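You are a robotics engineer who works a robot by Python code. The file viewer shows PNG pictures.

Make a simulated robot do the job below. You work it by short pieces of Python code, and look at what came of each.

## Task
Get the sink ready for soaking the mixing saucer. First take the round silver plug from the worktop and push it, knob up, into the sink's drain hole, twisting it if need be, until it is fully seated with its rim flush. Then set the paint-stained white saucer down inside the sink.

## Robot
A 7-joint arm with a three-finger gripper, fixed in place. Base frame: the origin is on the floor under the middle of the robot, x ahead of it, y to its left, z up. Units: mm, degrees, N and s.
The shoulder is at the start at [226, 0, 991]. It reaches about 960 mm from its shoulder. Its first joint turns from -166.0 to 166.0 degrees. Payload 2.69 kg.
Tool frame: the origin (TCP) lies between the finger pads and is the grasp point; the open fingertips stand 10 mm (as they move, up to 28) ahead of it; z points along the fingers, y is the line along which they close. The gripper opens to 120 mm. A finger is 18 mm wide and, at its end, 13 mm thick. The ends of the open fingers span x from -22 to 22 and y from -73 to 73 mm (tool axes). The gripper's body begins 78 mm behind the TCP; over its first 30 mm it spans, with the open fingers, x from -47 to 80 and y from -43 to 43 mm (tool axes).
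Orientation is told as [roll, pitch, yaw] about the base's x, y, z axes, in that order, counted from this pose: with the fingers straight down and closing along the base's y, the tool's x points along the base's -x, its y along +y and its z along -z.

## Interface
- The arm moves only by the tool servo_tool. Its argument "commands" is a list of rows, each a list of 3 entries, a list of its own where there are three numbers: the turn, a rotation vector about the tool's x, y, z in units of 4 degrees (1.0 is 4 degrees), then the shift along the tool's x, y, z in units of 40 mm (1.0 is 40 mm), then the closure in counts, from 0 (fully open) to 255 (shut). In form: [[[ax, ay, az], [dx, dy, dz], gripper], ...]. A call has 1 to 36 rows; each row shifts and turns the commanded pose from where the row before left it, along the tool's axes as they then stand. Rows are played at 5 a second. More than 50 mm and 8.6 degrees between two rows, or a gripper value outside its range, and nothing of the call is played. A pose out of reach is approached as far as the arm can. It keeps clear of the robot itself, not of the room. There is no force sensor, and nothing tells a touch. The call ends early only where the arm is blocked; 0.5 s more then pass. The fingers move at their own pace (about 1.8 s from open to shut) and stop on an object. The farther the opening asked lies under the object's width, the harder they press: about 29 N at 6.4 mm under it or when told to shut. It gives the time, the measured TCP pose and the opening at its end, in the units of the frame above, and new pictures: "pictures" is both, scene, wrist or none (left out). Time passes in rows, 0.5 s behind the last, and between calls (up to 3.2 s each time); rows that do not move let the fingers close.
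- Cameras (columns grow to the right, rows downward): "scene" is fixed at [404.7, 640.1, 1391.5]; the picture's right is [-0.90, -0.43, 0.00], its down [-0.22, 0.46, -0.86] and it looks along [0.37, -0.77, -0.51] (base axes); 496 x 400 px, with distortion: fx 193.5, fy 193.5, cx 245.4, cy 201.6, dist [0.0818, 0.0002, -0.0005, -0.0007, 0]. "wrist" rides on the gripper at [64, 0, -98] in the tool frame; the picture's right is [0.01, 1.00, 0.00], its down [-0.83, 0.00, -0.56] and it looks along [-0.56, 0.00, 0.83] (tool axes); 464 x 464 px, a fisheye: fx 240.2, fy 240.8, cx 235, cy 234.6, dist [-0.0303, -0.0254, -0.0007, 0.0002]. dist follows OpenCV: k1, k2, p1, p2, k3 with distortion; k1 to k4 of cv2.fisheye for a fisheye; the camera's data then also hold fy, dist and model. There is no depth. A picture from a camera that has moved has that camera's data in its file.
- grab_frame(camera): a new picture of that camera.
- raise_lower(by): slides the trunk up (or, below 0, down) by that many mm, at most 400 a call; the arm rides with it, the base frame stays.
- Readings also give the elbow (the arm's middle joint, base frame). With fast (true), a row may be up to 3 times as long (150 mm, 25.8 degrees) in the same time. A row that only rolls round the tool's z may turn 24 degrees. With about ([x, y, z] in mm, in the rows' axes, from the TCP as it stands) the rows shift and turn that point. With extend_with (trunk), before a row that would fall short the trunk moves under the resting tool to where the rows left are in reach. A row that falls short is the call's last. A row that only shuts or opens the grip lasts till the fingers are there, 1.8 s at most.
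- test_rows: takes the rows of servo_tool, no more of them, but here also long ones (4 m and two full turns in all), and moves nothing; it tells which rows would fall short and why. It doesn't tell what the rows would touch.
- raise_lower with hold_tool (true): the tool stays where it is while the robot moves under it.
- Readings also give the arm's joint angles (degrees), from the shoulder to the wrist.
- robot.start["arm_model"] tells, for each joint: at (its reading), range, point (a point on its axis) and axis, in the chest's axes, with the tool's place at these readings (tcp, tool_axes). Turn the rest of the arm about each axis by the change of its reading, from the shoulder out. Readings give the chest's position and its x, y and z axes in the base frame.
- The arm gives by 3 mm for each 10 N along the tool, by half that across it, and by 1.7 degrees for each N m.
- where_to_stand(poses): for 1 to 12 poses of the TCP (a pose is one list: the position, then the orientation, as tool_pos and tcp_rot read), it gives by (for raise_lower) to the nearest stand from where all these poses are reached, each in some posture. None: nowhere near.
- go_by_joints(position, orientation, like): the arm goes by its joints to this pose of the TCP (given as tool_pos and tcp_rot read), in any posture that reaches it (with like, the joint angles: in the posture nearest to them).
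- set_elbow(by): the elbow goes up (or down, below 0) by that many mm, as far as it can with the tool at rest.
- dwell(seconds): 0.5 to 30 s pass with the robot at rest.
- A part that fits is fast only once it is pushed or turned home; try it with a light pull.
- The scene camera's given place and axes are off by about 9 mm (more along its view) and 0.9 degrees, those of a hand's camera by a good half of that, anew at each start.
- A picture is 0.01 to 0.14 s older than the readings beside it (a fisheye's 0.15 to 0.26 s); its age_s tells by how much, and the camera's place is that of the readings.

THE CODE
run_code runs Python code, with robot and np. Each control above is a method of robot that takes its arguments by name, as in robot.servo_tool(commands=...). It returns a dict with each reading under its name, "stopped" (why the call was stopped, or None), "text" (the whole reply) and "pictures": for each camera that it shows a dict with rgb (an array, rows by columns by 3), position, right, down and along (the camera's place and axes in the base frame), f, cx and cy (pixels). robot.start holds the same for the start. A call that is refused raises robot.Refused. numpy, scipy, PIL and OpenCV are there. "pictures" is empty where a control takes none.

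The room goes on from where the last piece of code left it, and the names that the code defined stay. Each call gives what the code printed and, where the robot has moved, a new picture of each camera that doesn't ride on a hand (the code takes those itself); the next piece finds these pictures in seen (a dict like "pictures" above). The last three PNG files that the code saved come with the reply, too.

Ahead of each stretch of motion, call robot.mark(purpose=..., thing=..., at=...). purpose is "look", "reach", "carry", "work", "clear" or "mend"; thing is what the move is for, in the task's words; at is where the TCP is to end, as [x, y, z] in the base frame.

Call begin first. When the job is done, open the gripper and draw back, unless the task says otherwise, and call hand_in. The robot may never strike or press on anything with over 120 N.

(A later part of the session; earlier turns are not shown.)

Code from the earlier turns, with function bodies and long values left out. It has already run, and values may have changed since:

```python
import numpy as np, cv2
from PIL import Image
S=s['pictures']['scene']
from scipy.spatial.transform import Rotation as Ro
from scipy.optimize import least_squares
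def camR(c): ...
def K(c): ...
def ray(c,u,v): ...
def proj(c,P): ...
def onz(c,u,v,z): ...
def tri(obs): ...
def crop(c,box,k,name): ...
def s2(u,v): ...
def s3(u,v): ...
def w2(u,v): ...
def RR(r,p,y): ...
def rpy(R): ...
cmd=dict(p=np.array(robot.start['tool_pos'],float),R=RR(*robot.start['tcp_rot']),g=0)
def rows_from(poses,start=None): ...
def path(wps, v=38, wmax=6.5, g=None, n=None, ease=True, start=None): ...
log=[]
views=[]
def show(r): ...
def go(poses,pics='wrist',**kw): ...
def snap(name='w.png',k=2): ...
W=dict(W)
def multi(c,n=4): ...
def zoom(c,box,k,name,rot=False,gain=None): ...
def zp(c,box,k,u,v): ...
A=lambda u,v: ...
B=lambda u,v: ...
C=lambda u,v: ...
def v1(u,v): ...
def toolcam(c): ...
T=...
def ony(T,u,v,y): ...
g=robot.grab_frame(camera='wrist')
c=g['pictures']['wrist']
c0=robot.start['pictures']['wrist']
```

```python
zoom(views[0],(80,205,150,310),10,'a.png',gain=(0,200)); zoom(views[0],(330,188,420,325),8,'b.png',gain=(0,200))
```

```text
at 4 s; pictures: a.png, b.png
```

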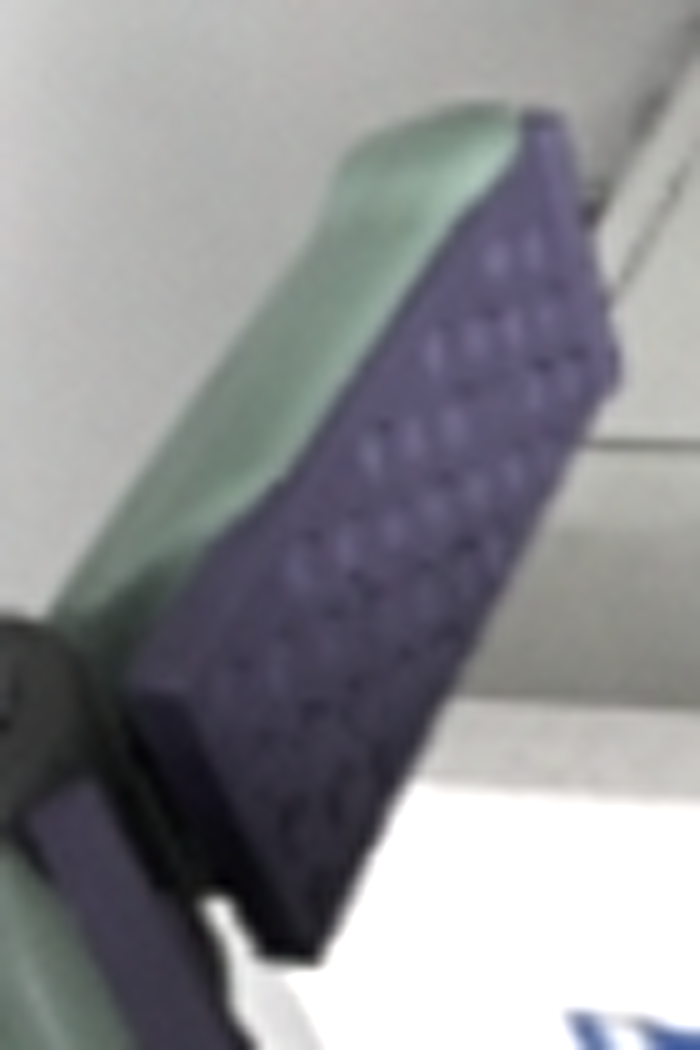

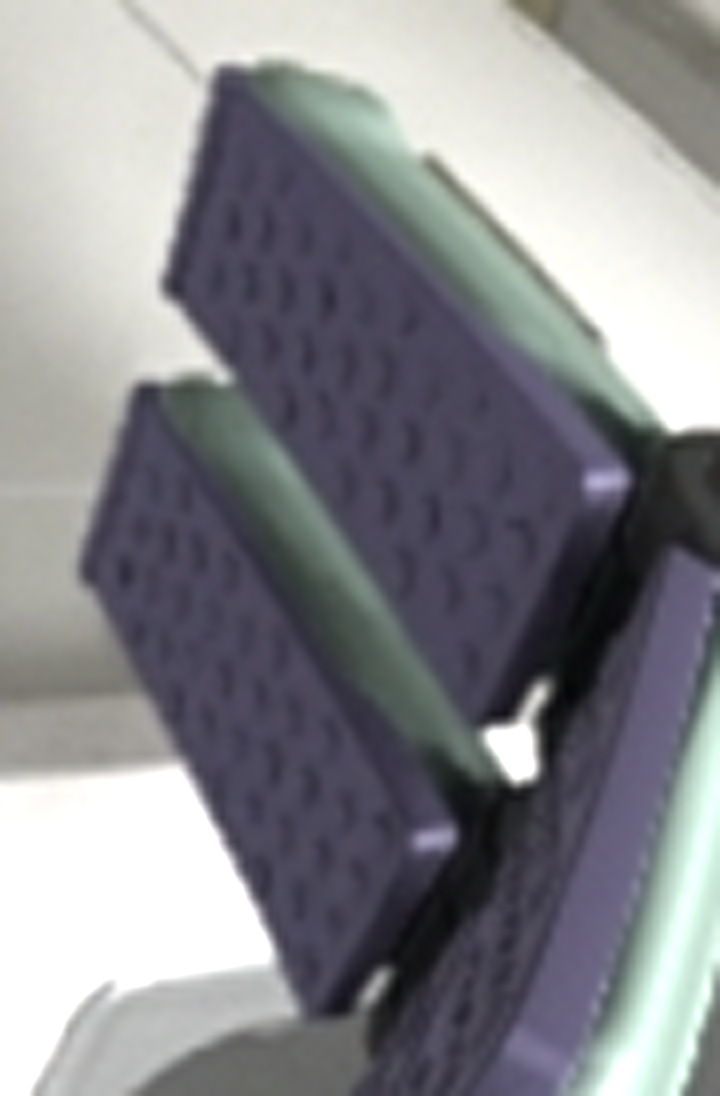

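```python
def px(box,k,u,v): return (box[0]+(u+.5)/k-.5,box[1]+(v+.5)/k-.5)
obs=[] # (view, side, xname, tip/base, uv)
for vi,box,k,L in [(1,(140,190),10,[(-1,'a',1,372,135),(-1,'b',1,410,385),(-1,'a',0,130,632),(-1,'b',0,205,925)]),
  (1,(295,175),8,[(1,'c',1,165,72),(1,'d',1,128,295),(1,'c',0,443,428),(1,'e',1,110,385),(1,'f',1,73,573),(1,'e',0,322,800),(1,'f',0,248,992)]),
  (0,(80,205),10,[(-1,'a',1,560,112),(-1,'b',1,625,380),(-1,'a',0,185,692),(-1,'b',0,318,965)]),
  (0,(330,188),8,[(1,'c',1,218,68),(1,'d',1,163,290),(1,'c',0,585,482),(1,'e',1,138,385),(1,'f',1,80,572),(1,'e',0,415,840),(1,'f',0,305,1018)])]:
    for s_,xn,tip,u,v in L: obs.append((vi,s_,xn,tip,px(box,k,u,v)))
Rn=np.array([[0.005,1,0],[-0.8315,0.004,-0.5555],[-0.5555,0.003,0.8315]]).T
U,_,Vt=np.linalg.svd(Rn); Rn=U@Vt; pn=np.array([63.7,0.2,-97.8])
def mount(q):
    d={k:W[k] for k in ('f','fy','cx','cy','dist','model')}; R=Ro.from_rotvec(q[3:6],degrees=True).as_matrix()@Rn
    d.update(position=pn+q[:3],right=R[:,0],down=R[:,1],along=R[:,2]); return d
def fres(q):
    T=mount(q); z0,z1,Lp,hw,off=q[6:11]; r=[]
    X=dict(a=hw,b=-hw,c=off+hw,d=off-hw,e=-off+hw,f=-off-hw)
    for vi,s_,xn,tip,uv in obs:
        P=[X[xn],s_*(60,38.85)[vi],(z0,z1)[vi]-(0 if tip else Lp)]
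        r+=list((proj(T,P)[0]-uv)/0.5)
    return np.r_[r,q[:3]/3,q[3:6]/.35,(z0-10)/.7,(hw-9)/.7,(off+hw-22)/.7]
s=least_squares(fres,[0,0,0,0,0,0,10,20,35,9,13]); print(s.x.round(2)); print(s.fun.round(1)); qm=s.x.copy()
print(np.sqrt(np.diag(np.linalg.inv(s.jac.T@s.jac))).round(2))
```

```text
[ 2.41 -6.9   0.38 -0.27  0.68 -0.11  9.98 23.71 46.68  8.48 12.45]
[-0.1  0.  -1.4  0.9  3.4  1.   3.3  2.1 -0.6  1.4  0.1 -0.9 -3.9 -0.1
  0.5 -0.   0.8 -1.3 -2.6  0.8 -2.3  2.6 -1.7 -1.1 -2.9 -2.8  0.1 -2.
 -0.1  1.   1.2  0.6  1.5 -0.7  0.3 -1.2  1.2 -1.   1.8 -2.   0.6 -0.7
  1.3  2.2  0.8 -2.3  0.1 -0.8  2.  -0.3 -0.  -0.7 -1.5]
[0.27 0.39 0.75 0.13 0.16 0.12 0.68 0.7  0.22 0.07 0.08]
at 4 s; pictures: none, as the robot has not moved
```

```python
def fres(q):
    T=mount(q); z0,z1,Lp,hw,off,lean,hwt,dw=q[6:14]; r=[]
    X=dict(a=hwt,b=-hwt,c=off+hw,d=off-hw,e=-off+hw,f=-off-hw)
    for vi,s_,xn,tip,uv in obs:
        P=[X[xn],s_*((60,38.85)[vi]+dw+(0 if tip else lean)),(z0,z1)[vi]-(0 if tip else Lp)]
        r+=list((proj(T,P)[0]-uv)/0.5)
    return np.r_[r,q[:3]/3,q[3:6]/.35,(z0-10)/.7,(hw-9)/.7,(off+hw-22)/.7,(hwt-9)/1,dw/.5]
s=least_squares(fres,[0,0,0,0,0,0,10,20,35,9,13,0,9,0]); print(s.x.round(2)); print(s.fun.round(1)); qm=s.x.copy()
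print(np.sqrt(np.diag(np.linalg.inv(s.jac.T@s.jac))).round(2))
def tool_from_cam(c):
    R=camR(c); U,_,Vt=np.linalg.svd(R); R=U@Vt@Rn.T; return c['position']-R@pn,R
def cal(c,q=None,pose=None):
    T=mount(qm if q is None else q); p,R=(c['p'],c['R']) if pose is None else pose
    d=dict(c); d['position']=p+R@T['position']
    for k in ('right','down','along'): d[k]=R@T[k]
    return d
def setpose(c,cp,cR,wts=(1,1,1)):
    p1,R1=tool_from_cam(c); wts=np.array(wts,float)/sum(wts)
    c['p']=wts@np.array([p1,c['tp'],cp]); c['R']=Ro.from_matrix(np.array([R1,c['tR'],cR])).mean(wts).as_matrix()
    print('from cam',p1.round(1),rpy(R1).round(2),'-> used',c['p'].round(1),rpy(c['R']).round(2))
setpose(views[0],views[0]['tp'],views[0]['tR']); setpose(views[1],cmd['p'],cmd['R'])
V0,V1=cal(views[0]),cal(views[1])
def sub(o,c): return (c,)+tuple(o[1:])
print('plug',tri([sub(A(468,418),V1),C(397,352)]),tri([sub(A(468,418),V1),sub(w2(598,726),V0)]))
print('drain',tri([sub(B(450,445),V1),s2(195,846)]))
print('cloth far',tri([sub(v1(221,377),V1),s2(578,368)]),tri([sub(v1(221,377),V1),sub(w2(477,713),V0)]))
for z in (910,915,920): print(onz(*sub(A(468,418),V1),z).round(1))
```

```text
[ 6.040e+00 -6.680e+00 -4.000e-02 -1.500e-01 -4.000e-01  2.000e-02
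  1.000e+01  2.424e+01  4.619e+01  8.800e+00  1.294e+01  1.620e+00
  8.720e+00  4.900e-01]
[ 0.8  0.3 -0.2  1.1 -0.5  0.7  0.1  0.4 -0.6  0.5 -0.2 -1.  -0.6 -0.5
 -0.   0.1  0.1 -0.9 -0.3 -0.5 -0.3  0.6  0.2  0.6 -0.4 -1.3  0.  -1.2
  0.2  0.2  0.7  0.9  0.3  0.4  0.8 -0.4 -0.3  0.4 -0.2 -0.5  0.  -0.8
  0.4  1.2  2.  -2.2 -0.  -0.4 -1.2  0.1  0.  -0.3 -0.4 -0.3  1. ]
[0.48 0.42 0.98 0.14 0.22 0.12 0.68 0.72 0.4  0.1  0.11 0.19 0.12 0.29]
from cam [ 346.1 -404.7 1142.1] [-0.1   0.16  0.  ] -> used [ 346.  -404.9 1142.6] [-0.1   0.12  0.  ]
from cam [ 870.9 -206.9 1049.9] [ -0.29 -24.89 -13.71] -> used [ 870.8 -205.5 1049.2] [ -0.23 -24.93 -13.8 ]
plug (array([ 994.5, -199.5,  917.6]), [0.3, 0.3]) (array([ 998.1, -199.8,  914.3]), [0.1, 0.1])
drain (array([971.6, 112.9, 742.8]), [0.9, 0.9])
cloth far (array([ 919.1, -381.2,  926.7]), [0.9, 0.9]) (array([ 933.5, -398.5,  910.1]), [0.6, 0.6])
[1003. -200.  910.]
[ 997.1 -199.7  915. ]
[ 991.2 -199.3  920. ]
at 4 s; pictures: none, as the robot has not moved
```

```python
Rg=RR(0,-25,-14); kn=np.array([997,-199.7,931.])
tg=kn-22.5*Rg[:,2]; pre=tg-48*Rg[:,2]
robot.mark(purpose='reach',thing='round silver plug',at=[float(x) for x in pre])
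pp=path([(pre,Rg)],v=30,g=155)
r=go(pp); c=snap(k=3); setpose(c,cmd['p'],cmd['R']); c['avg']=multi('wrist',6)
```

```text
{'stopped': None, 'clock': 5.8, 'tool_pos': [968.3, -192.4, 993.9], 'tcp_rot': [0.1, -25.1, -13.9], 'grip_width': 46.6, 'joint angles': [-5.9, 104.9, 78.2, 39.7, 98.2, 85.5, 159.6], 'elbow': [575.3, -0.4, 1091.6], 'chest position': [125.7, -0.5, 991.6]}
cmd [ 968.1 -192.5  994.9] [ -0. -25. -14.] err [ 0.2  0.1 -1. ]
view 2
from cam [ 968.6 -193.4  993.9] [ -0.09 -25.02 -13.87] -> used [ 968.3 -192.8  994.2] [  0.   -25.04 -13.92]
at 6 s; pictures: scene, w.png
```

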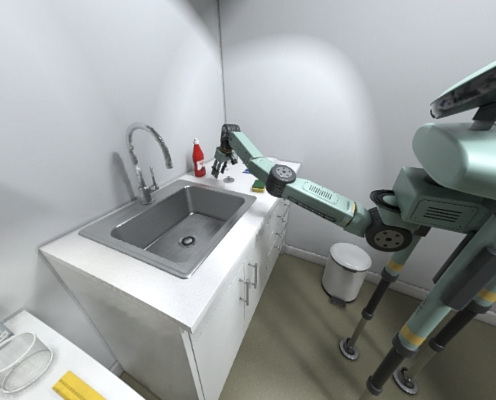

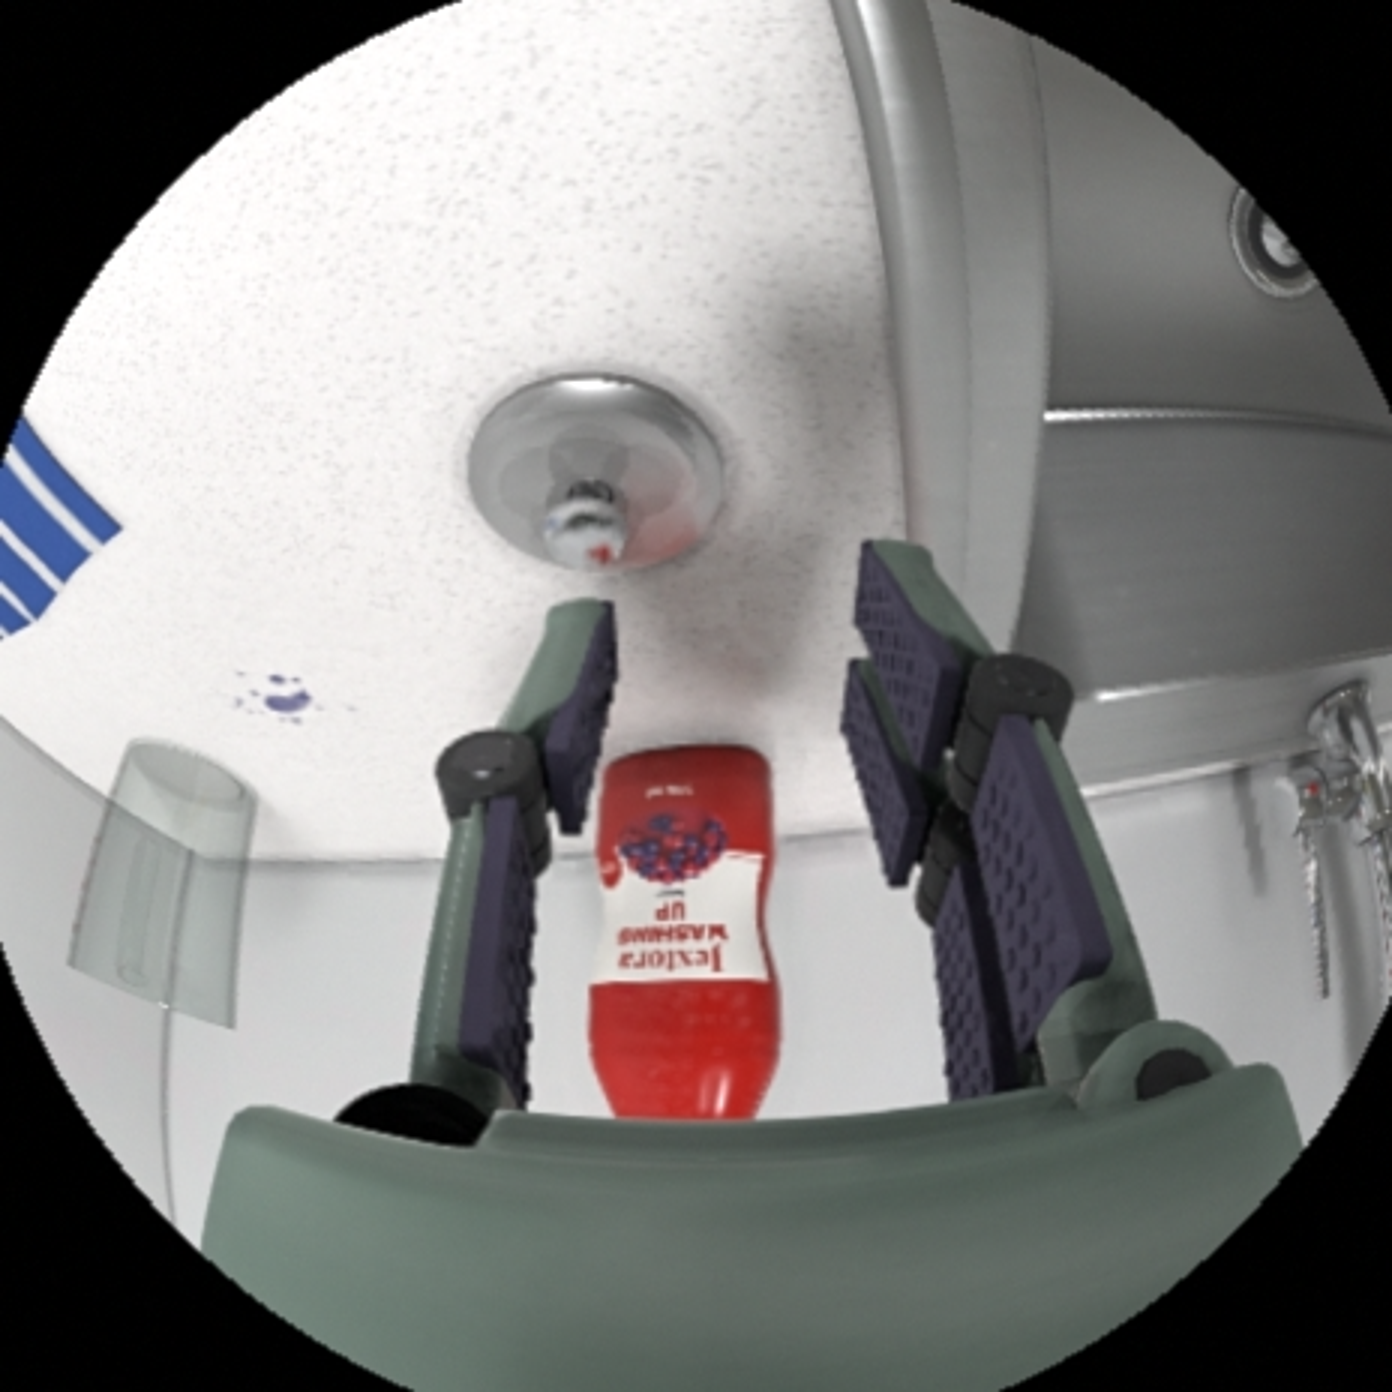

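```python
S2=dict(robot.grab_frame(camera='scene')['pictures']['scene']); S2['avg']=multi('scene',8)
a=np.vstack([S['avg'][140:200,180:280],S2['avg'][140:200,180:280]])
Image.fromarray(np.clip(cv2.resize(a,None,fx=10,fy=10,interpolation=cv2.INTER_CUBIC),0,255).astype(np.uint8)).save('a.png')
zoom(views[2],(145,112,255,202),11,'b.png')
V2=cal(views[2])
print(onz(V2,198.5,157,915),proj(V2,[997,-199.7,915]))
```

```text
[ 973.66066756 -228.36249191  915.        ] [[242.37260041 171.36705465]]
at 6 s; pictures: a.png, b.png
```

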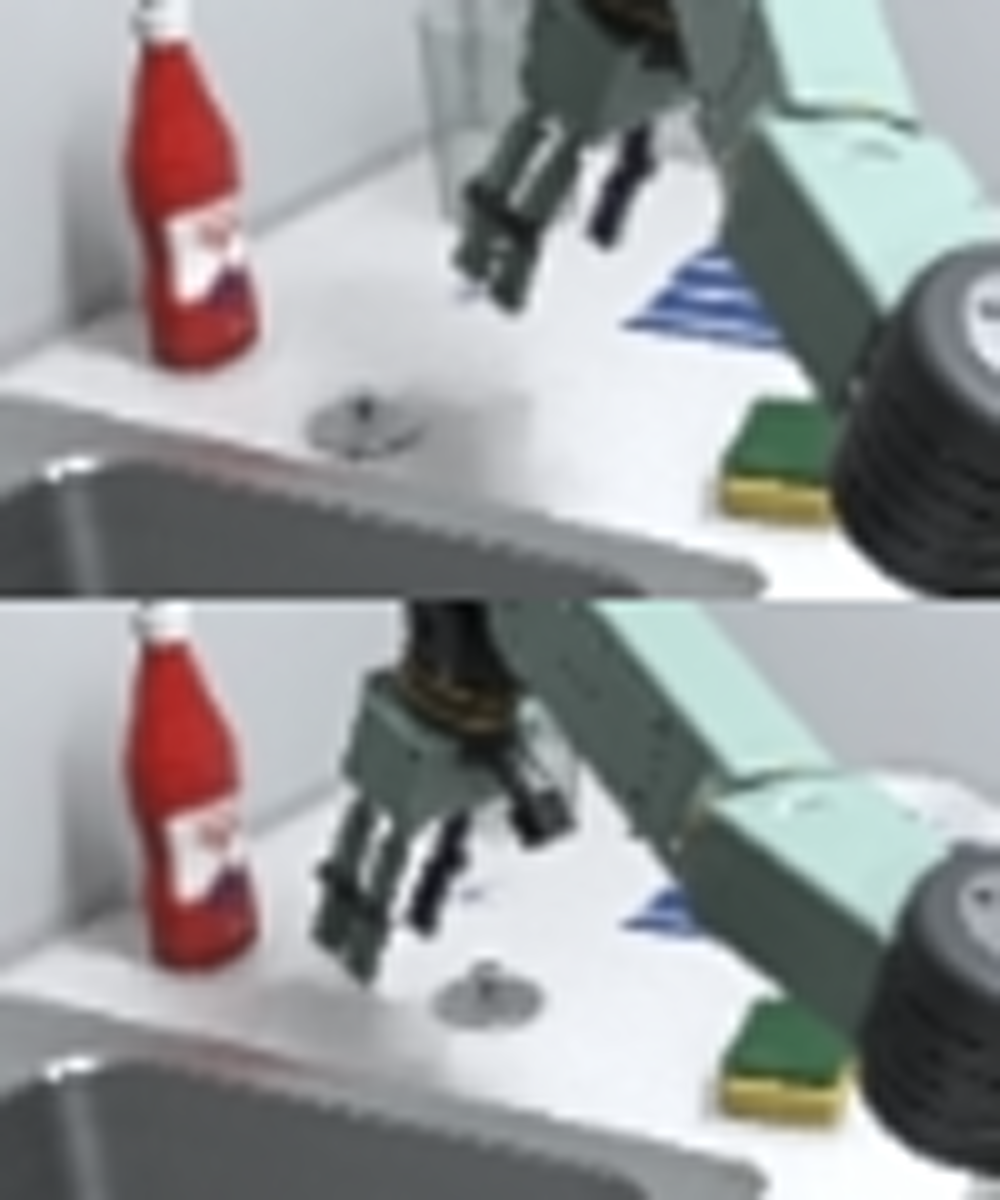

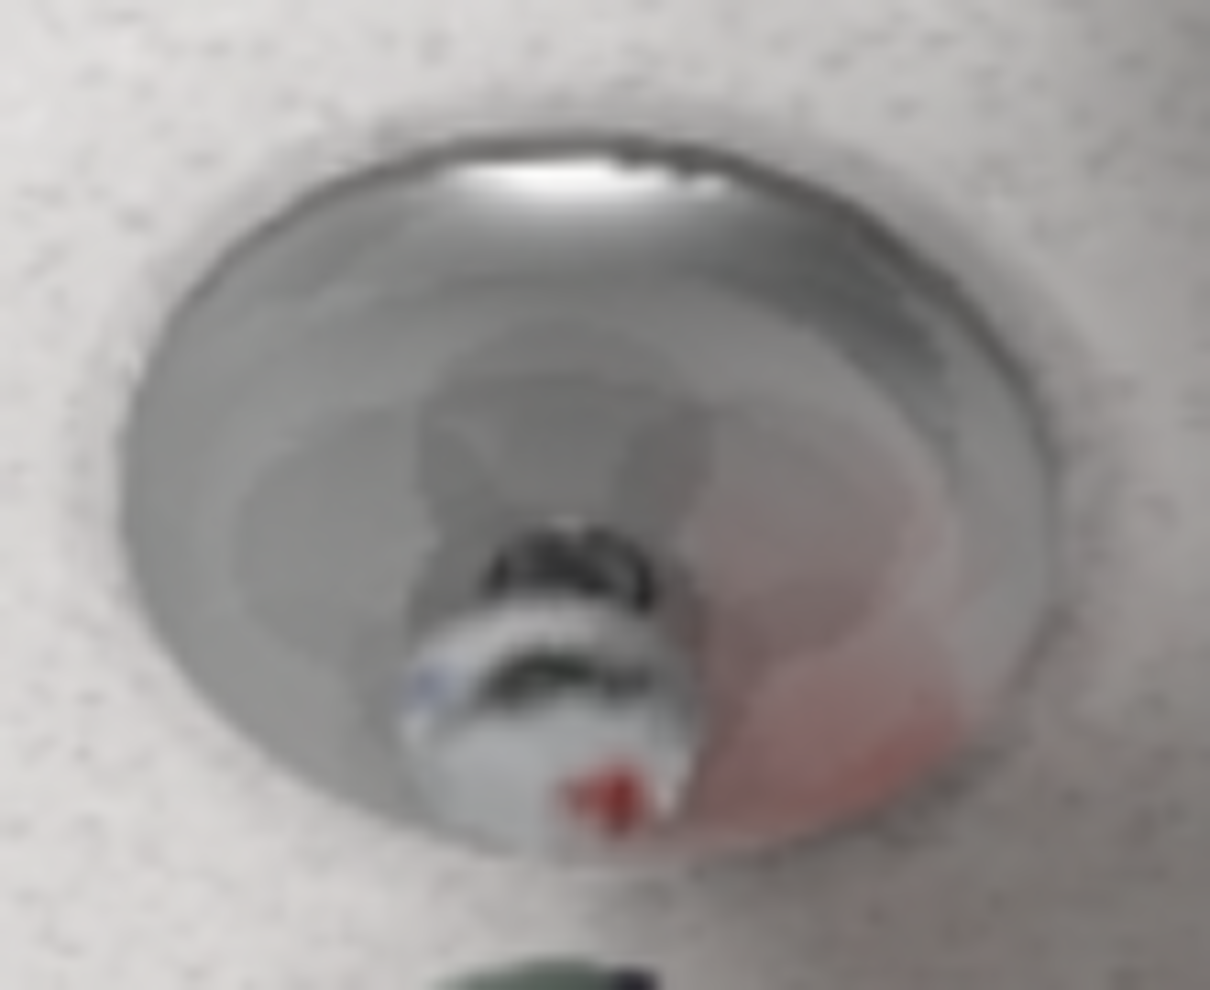

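```python
D=lambda u,v: zp(V2,(145,112),11,u,v)
rim2=[(118,480),(160,325),(270,215),(420,152),(570,135),(720,158),(860,210),(990,330),(1060,490),(1030,650),(950,755),(800,832),(630,860),(420,828),(260,735),(150,600)]
def circ(pts):
    s=least_squares(lambda q:np.hypot(*(pts[:,:2]-q[:2]).T)-q[2],[*pts[:,:2].mean(0),30]); return s.x.round(1),s.fun.std().round(2)
for z in (905,910,915,920): print(z,circ(np.array([onz(*D(u,v),z) for u,v in rim2])))
rim1=[(152,430),(200,335),(300,250),(475,203),(650,235),(740,295),(785,390),(755,490),(680,560),(300,610),(200,545)]
for z in (905,910,915,920): print(z,circ(np.array([onz(*sub(A(u,v),V1),z) for u,v in rim1])))
print(tri([D(588,480),zp(S2,(180,80),10,489,998)]), tri([sub(A(468,412),V1),zp(S2,(180,140),10,366,426)]))
def ortho(c,z,x0,x1,y0,y1,res=1.):
    xs=np.arange(x1,x0,-res); ys=np.arange(y1,y0,-res); X,Y=np.meshgrid(xs,ys,indexing='ij')
    uv=proj(c,np.c_[X.ravel(),Y.ravel(),np.full(X.size,z)]).reshape(*X.shape,2).astype(np.float32)
    return cv2.remap(c.get('avg',c['rgb']).astype(np.float32),uv[...,0],uv[...,1],cv2.INTER_CUBIC)
def hp(a):
    g=a.mean(2); return cv2.GaussianBlur(g,(0,0),1)-cv2.GaussianBlur(g,(0,0),4)
for box in [(865,925,-300,-240),(865,925,-240,-175),(900,960,-340,-280)]:
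  for z in (895,900,905,910,915):
    a=hp(ortho(V1,z,*box,.5)); b=hp(ortho(V2,z,box[0]-12,box[1]+12,box[2]-12,box[3]+12,.5))
    m=cv2.matchTemplate(b,a,cv2.TM_CCOEFF_NORMED); i,j=np.unravel_index(m.argmax(),m.shape); print(box,z,m.max().round(2),(24-i)/2,(24-j)/2)
```

```text
905 (array([ 984.8, -234.3,   36.2]), np.float64(0.46))
910 (array([ 980.8, -232.2,   34.9]), np.float64(0.45))
915 (array([ 976.8, -230.2,   33.7]), np.float64(0.43))
920 (array([ 972.7, -228.2,   32.5]), np.float64(0.42))
905 (array([1011.9, -200.5,   35.4]), np.float64(0.65))
910 (array([1005.9, -200.1,   34.5]), np.float64(0.63))
915 (array([ 999.9, -199.8,   33.6]), np.float64(0.61))
920 (array([ 993.9, -199.4,   32.7]), np.float64(0.6))
(array([ 931.3, -214.6,  949.1]), [11.6, 11.6]) (array([ 993.6, -199.4,  917.9]), [0.5, 0.5])
(865, 925, -300, -240) 895 0.78 -7.0 -5.0
(865, 925, -300, -240) 900 0.82 -4.5 -4.0
(865, 925, -300, -240) 905 0.84 -2.5 -2.5
(865, 925, -300, -240) 910 0.83 0.0 -1.5
(865, 925, -300, -240) 915 0.78 2.0 0.0
(865, 925, -240, -175) 895 0.26 -6.5 -3.5
(865, 925, -240, -175) 900 0.4 -4.0 -3.0
(865, 925, -240, -175) 905 0.63 -2.0 -2.0
(865, 925, -240, -175) 910 0.85 0.0 -1.5
(865, 925, -240, -175) 915 0.81 2.0 -0.5
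(900, 960, -340, -280) 895 0.64 -6.0 -6.0
(900, 960, -340, -280) 900 0.66 -4.0 -4.5
(900, 960, -340, -280) 905 0.66 -2.0 -3.0
(900, 960, -340, -280) 910 0.66 -0.5 -1.0
(900, 960, -340, -280) 915 0.65 1.5 0.5
at 6 s; pictures: none, as the robot has not moved
```

```python
c=snap(k=3); setpose(c,cmd['p'],cmd['R']); c['avg']=multi('wrist',6); V3=cal(c)
print(onz(*zp(S2,(180,80),10,489,998),917))
print(np.abs(c['avg']-c['rgb']).mean())
zoom(c,(100,95,230,200),9,'b.png')
```

```text
view 3
from cam [ 968.6 -193.4  993.9] [ -0.09 -25.02 -13.87] -> used [ 968.3 -192.8  994.2] [  0.   -25.04 -13.92]
[ 951.67167151 -266.34278697  917.        ]
3.5866685348956273
at 6 s; pictures: w.png, b.png
```

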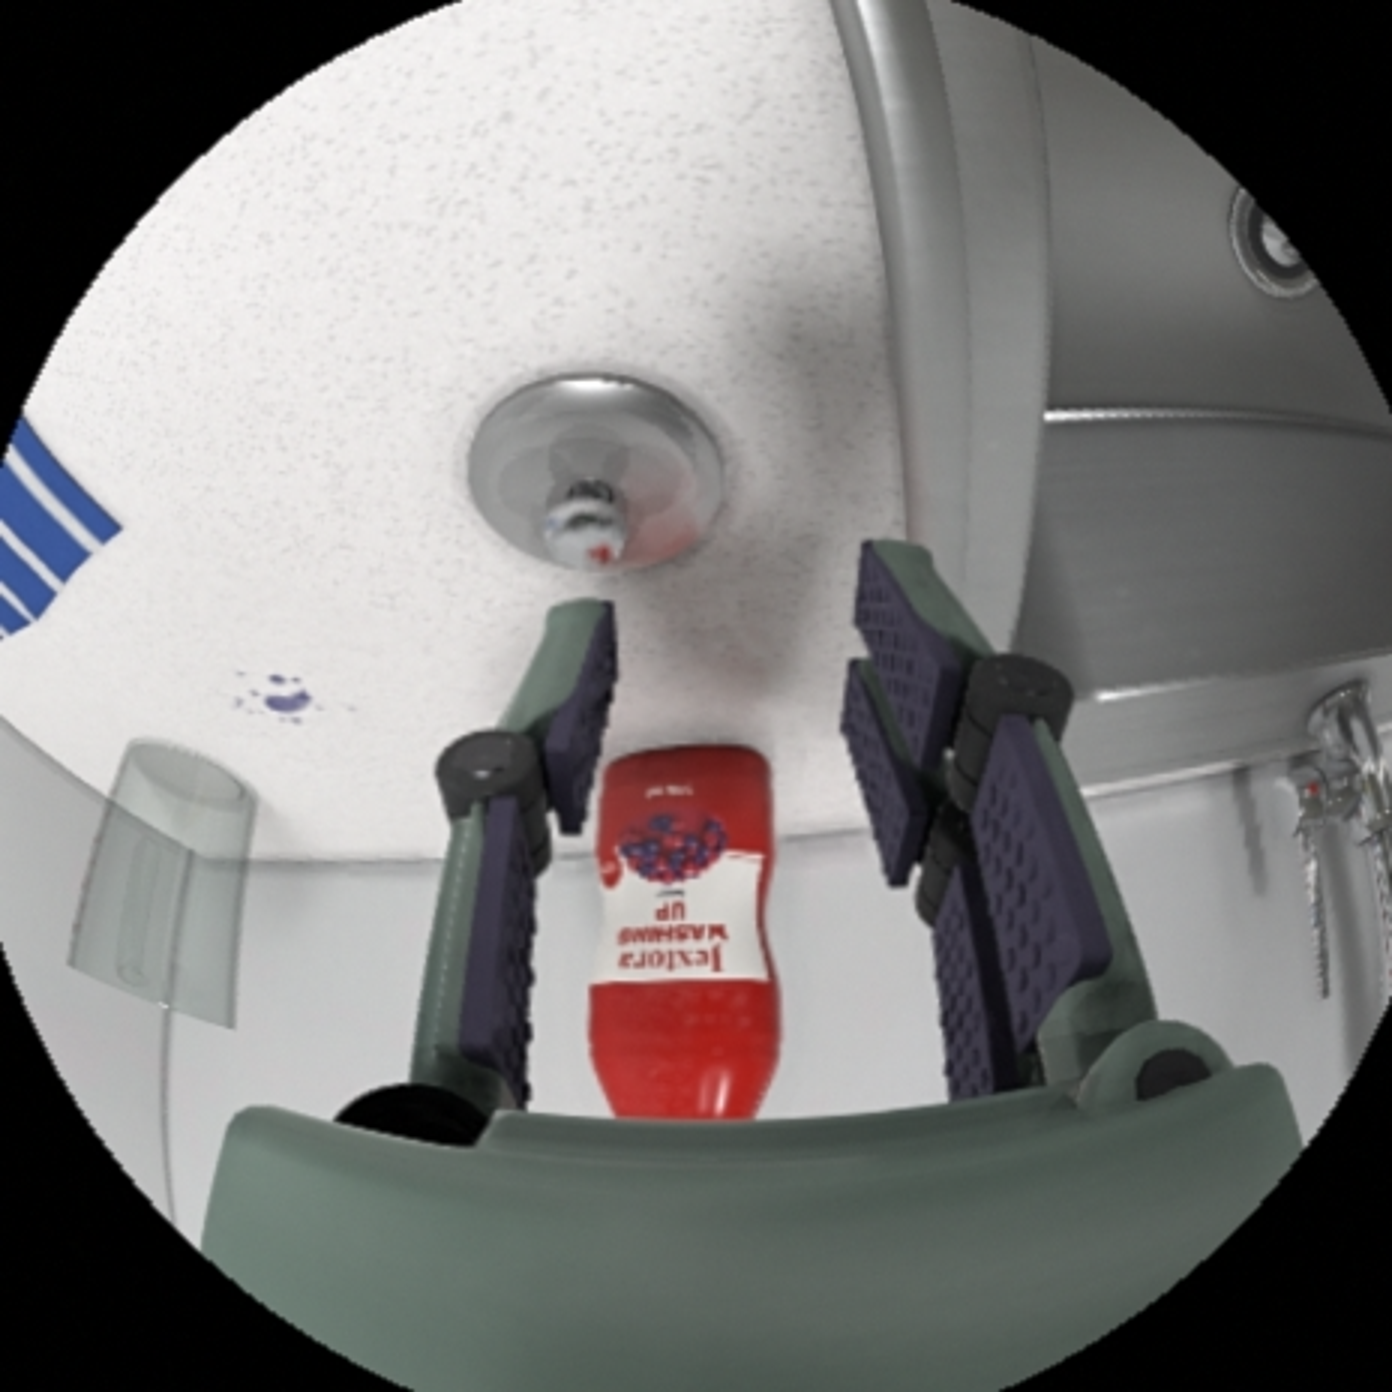

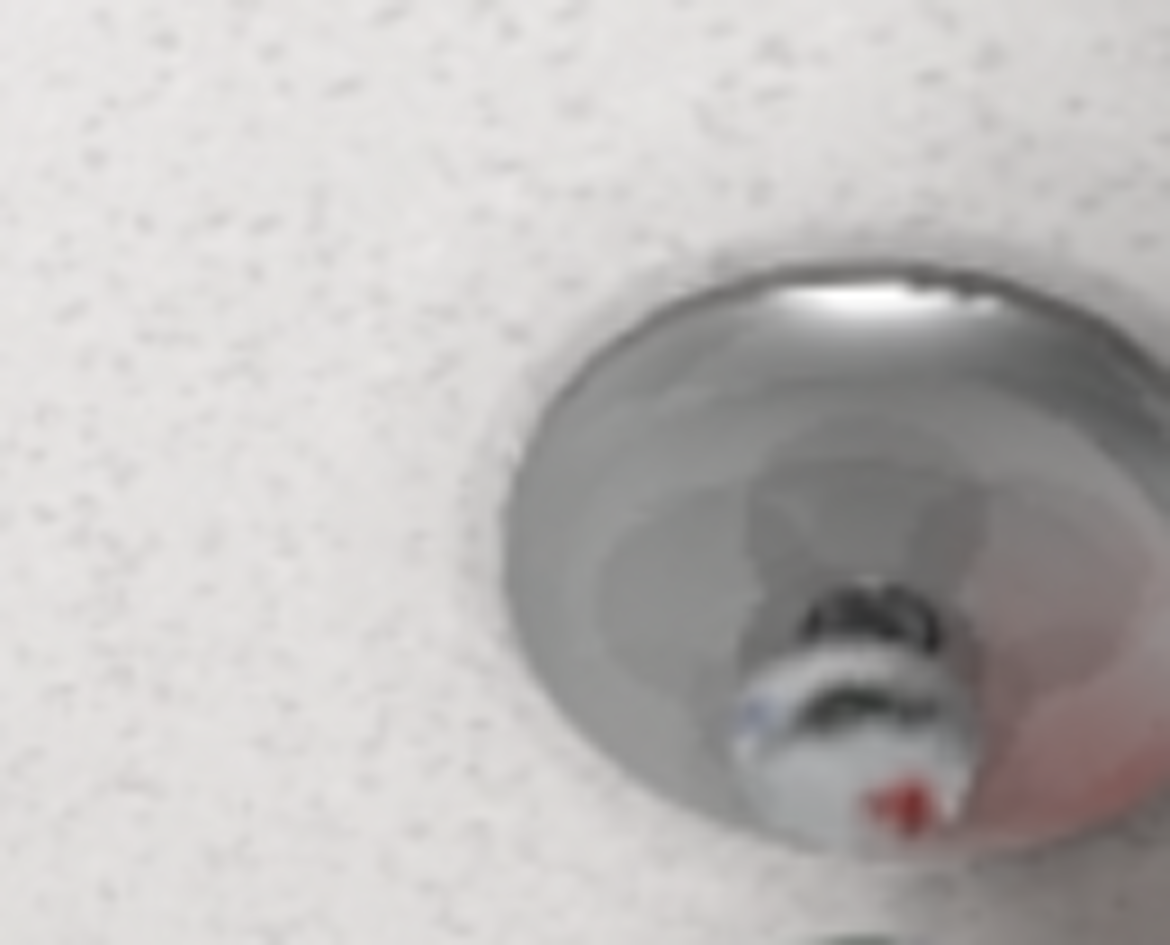

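```python
r=robot.dwell(seconds=1.0); show(r); log.append(r)
c=snap(k=3); setpose(c,cmd['p'],cmd['R']); c['avg']=multi('wrist',6); V4=cal(c)
S3=dict(robot.grab_frame(camera='scene')['pictures']['scene']); S3['avg']=multi('scene',8)
zoom(S3,(180,140,280,200),10,'a.png')
```

```text
{'stopped': None, 'clock': 6.9, 'tool_pos': [968.3, -192.4, 994.1], 'tcp_rot': [0.0, -25.2, -13.9], 'grip_width': 46.6, 'joint angles': [-6.0, 104.9, 78.2, 39.9, 98.2, 85.4, 159.4], 'elbow': [575.1, 1.4, 1092.8], 'chest position': [125.8, -0.5, 991.6]}
view 4
from cam [ 968.5 -193.5  994.1] [ -0.09 -25.06 -13.88] -> used [ 968.3 -192.8  994.4] [ -0.03 -25.09 -13.93]
at 7 s; pictures: scene, w.png, a.png
```

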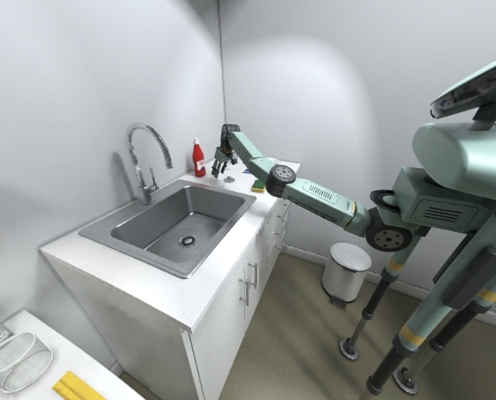

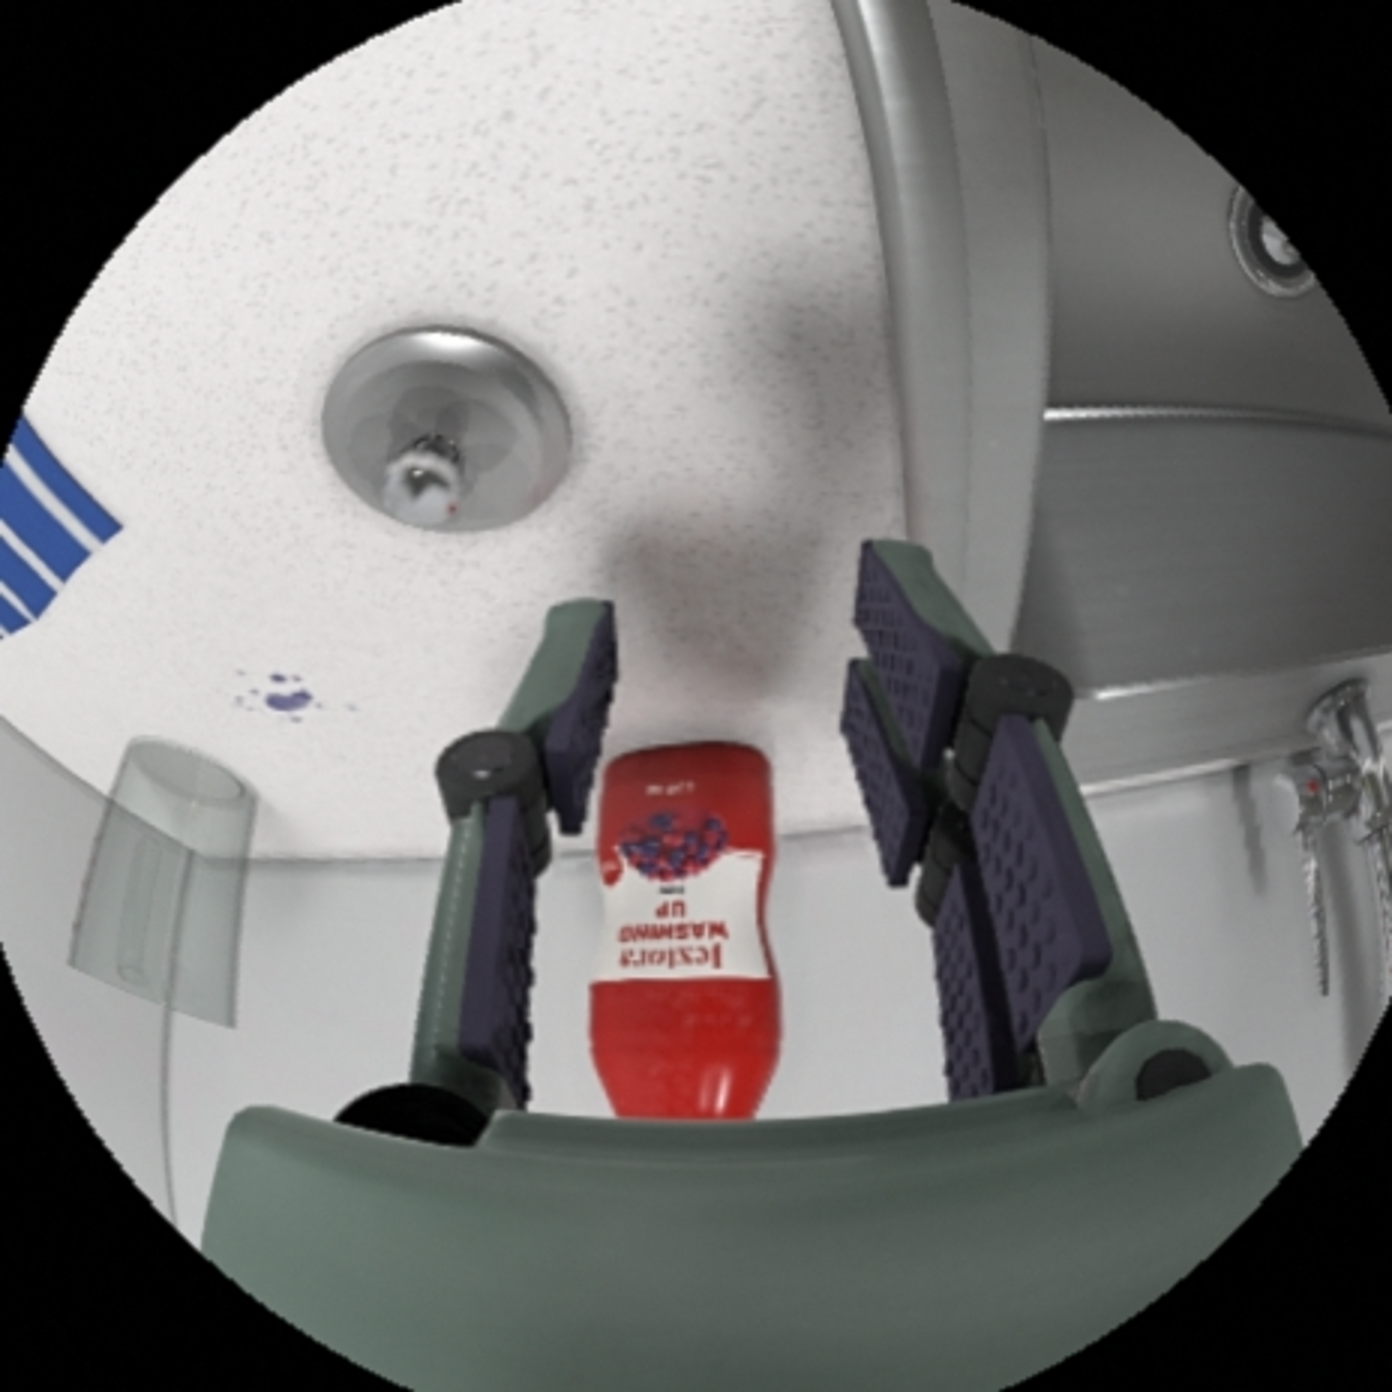

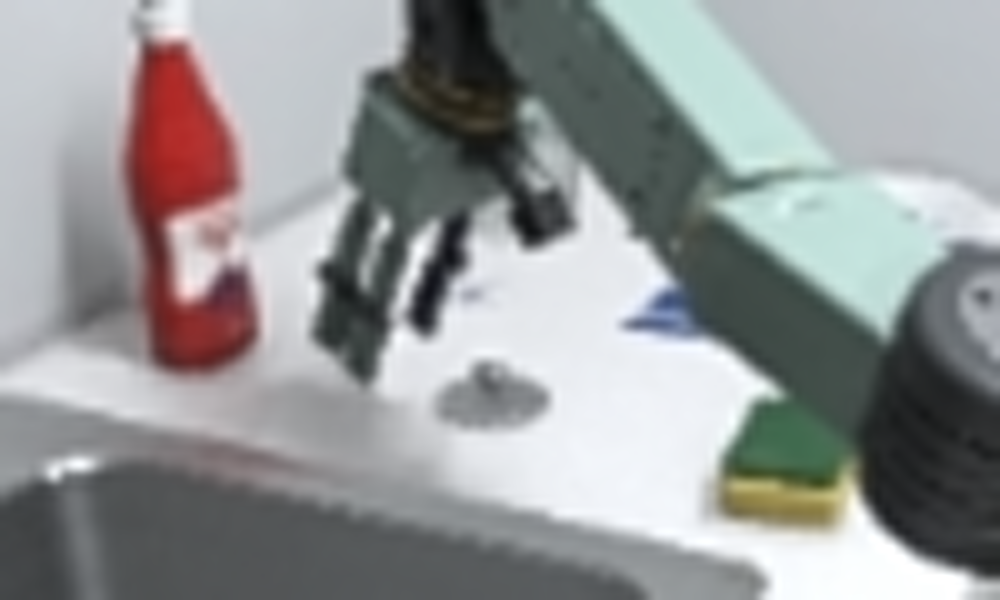

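```python
zoom(views[4],(98,98,200,188),12,'b.png',gain=(30,240))
print(tri([(V4,148.5,143),zp(S3,(180,140),10,493,398)]))
print(tri([(V4,140.5,162.5),zp(S3,(180,140),10,490,372)]))
```

```text
(array([ 942.4, -254. ,  924.1]), [0.8, 0.8])
(array([ 946.6, -258.7,  938. ]), [1.0, 1.0])
at 7 s; pictures: b.png
```

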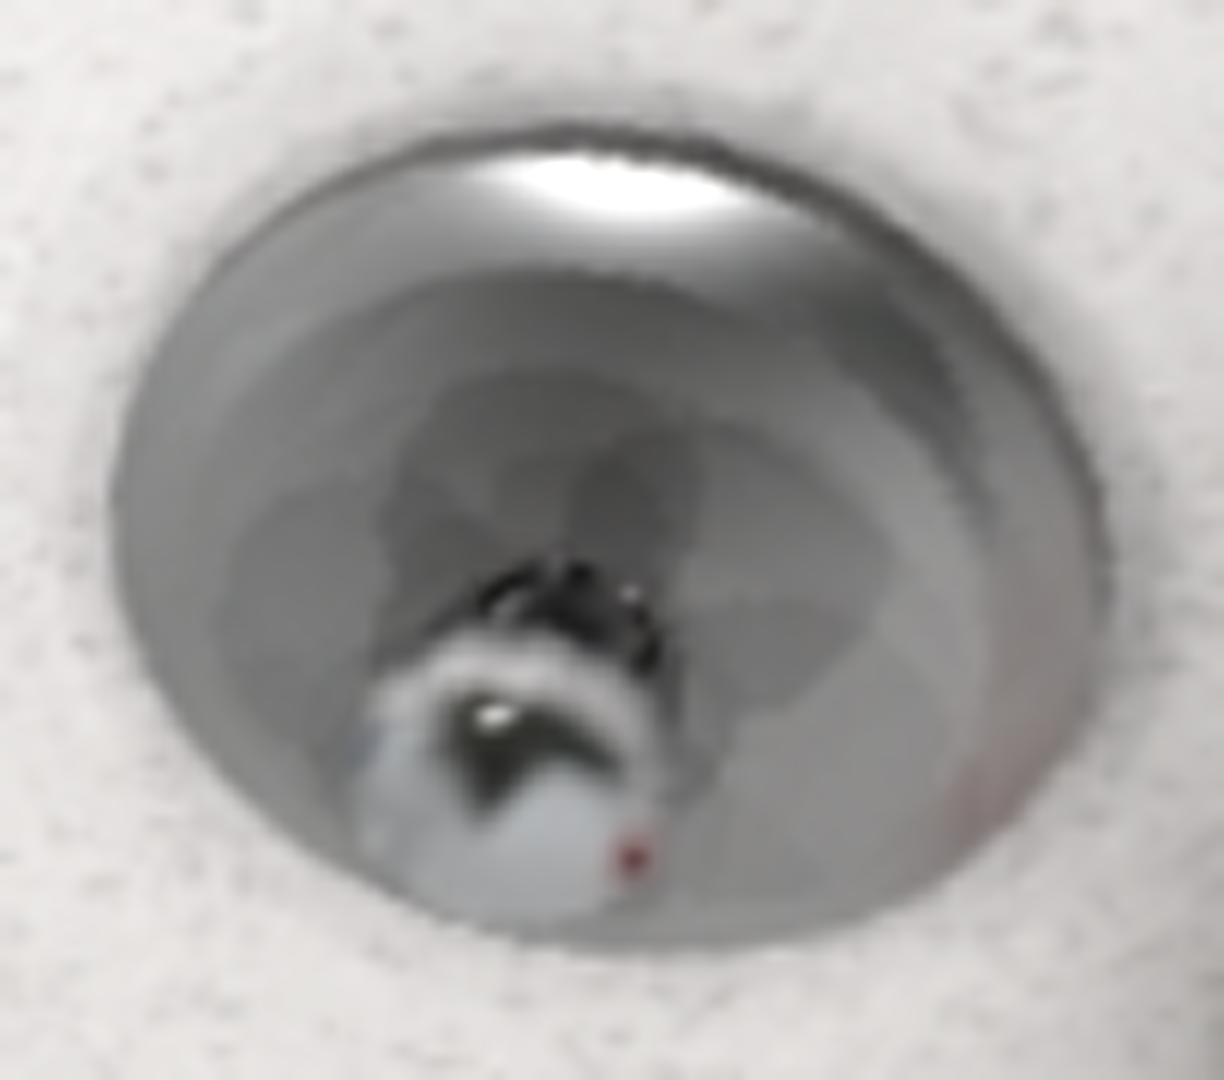

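```python
E=lambda u,v: zp(V4,(98,98),12,u,v)
rim4=[(110,500),(150,360),(260,228),(410,150),(580,122),(760,155),(900,232),(1040,375),(1112,560),(1085,720),(990,845),(850,925),(660,952),(480,930),(330,860),(170,700)]
ball4=[(355,790),(378,700),(440,645),(520,632),(610,672),(662,770),(635,875),(560,925),(470,925),(385,870)]
def ballfit(rays):
    s=least_squares(lambda q:np.arccos(rays@(q[:3]/np.linalg.norm(q[:3])))-q[3],[*rays.mean(0),.05]); return s.x[:3]/np.linalg.norm(s.x[:3]),s.x[3]
d,al=ballfit(np.array([ray(*E(u,v)) for u,v in ball4]))
for z in (912,915,918,921,924):
    cc,e=circ(np.array([onz(*E(u,v),z) for u,v in rim4]))
    t=((cc[:2]-V4['position'][:2])@d[:2])/(d[:2]@d[:2]); print(z,cc,e,'ball',(V4['position']+t*d).round(1),'r',(t*np.sin(al)).round(1))
d1,al1=ballfit(np.array([ray(*sub(A(u,v),V1)) for u,v in [(385,580),(410,515),(480,490),(560,510),(588,570),(555,630),(490,650),(420,635)]]))
for z in (912,915,918,921,924):
    cc,e=circ(np.array([onz(*sub(A(u,v),V1),z) for u,v in rim1]))
    t=((cc[:2]-V1['position'][:2])@d1[:2])/(d1[:2]@d1[:2]); print(z,cc,e,'ball',(V1['position']+t*d1).round(1),'r',(t*np.sin(al1)).round(1))
```

```text
912 [ 952.8 -264.2   34.4] 0.39 ball [ 952.7 -264.3  931. ] r 9.3
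915 [ 950.9 -262.3   33.7] 0.39 ball [ 950.8 -262.4  933.6] r 9.1
918 [ 949.  -260.4   33. ] 0.38 ball [ 949.  -260.4  936.3] r 8.9
921 [ 947.2 -258.5   32.2] 0.37 ball [ 947.1 -258.6  938.8] r 8.7
924 [ 945.3 -256.5   31.5] 0.36 ball [ 945.2 -256.6  941.5] r 8.5
912 [1003.5 -200.    34.1] 0.62 ball [1003.5 -199.8  930. ] r 9.4
915 [ 999.9 -199.8   33.6] 0.61 ball [ 999.9 -199.6  932.7] r 9.3
918 [ 996.3 -199.6   33.1] 0.6 ball [ 996.3 -199.4  935.4] r 9.2
921 [ 992.7 -199.4   32.6] 0.59 ball [ 992.7 -199.2  938.2] r 9.0
924 [ 989.1 -199.2   32.1] 0.58 ball [ 989.1 -199.   940.9] r 8.9
at 7 s; pictures: none, as the robot has not moved
```

```python
cc=np.array([949.,-260.4]); dd=ray(*E(575,565)); hdir=(cc-V4['position'][:2]); hd=np.linalg.norm(hdir)
t=(hd-5.8)/np.linalg.norm(dd[:2]); print('stem base z',(V4['position']+t*dd).round(1))
Rg=RR(0,-20,-20); ball=np.array([949,-260.4,936.3])
tg=ball-22.5*Rg[:,2]
pp=path([(tg+np.array([-3,6,30]),RR(0,-21,-19)),(tg,Rg)],v=22,g=155)
for p,R,g in pp: print((p+28*R[:,2]).round(1),(p+R@[22,23,28]).round(1))
t=robot.test_rows(commands=rows_from(pp))['text']; print(t)
if 'every row' in t:
    robot.mark(purpose='reach',thing='round silver plug',at=[float(x) for x in tg])
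    r=go(pp); c=snap(k=3); setpose(c,cmd['p'],cmd['R']); c['avg']=multi('wrist',6); V5=cal(c)
    zoom(c,(165,140,325,280),8,'b.png')
```

```text
stem base z [ 944.1 -257.1  923.5]
[ 974.3 -204.1  969.4] [ 960.7 -176.8  960.2]
[ 964.3 -221.1  968.5] [ 951.1 -193.6  959.7]
[ 954.5 -239.4  966.4] [ 941.8 -211.5  958. ]
[ 949.1 -251.7  963.2] [ 936.9 -223.4  955.1]
[ 948.3 -257.9  955.4] [ 936.4 -229.4  947.6]
[ 949.4 -260.7  939.5] [ 937.8 -232.   931.9]
[ 950.8 -261.   931.1] [ 939.2 -232.4  923.6]
every row is in reach
{'stopped': None, 'clock': 8.8, 'tool_pos': [942.8, -256.8, 955.9], 'tcp_rot': [0.0, -19.8, -19.8], 'grip_width': 46.6, 'joint angles': [1.4, 102.8, 79.8, 35.9, 96.8, 87.4, 162.3], 'elbow': [575.5, -41.3, 1076.5], 'chest position': [125.8, -0.3, 991.6]}
cmd [ 941.8 -257.8  957.4] [ -0. -20. -20.] err [ 1.   1.  -1.5]
view 5
from cam [ 942.9 -257.   957.6] [  0.12 -19.92 -19.96] -> used [ 942.5 -257.2  957. ] [  0.04 -19.91 -19.92]
at 9 s; pictures: scene, w.png, b.png
```

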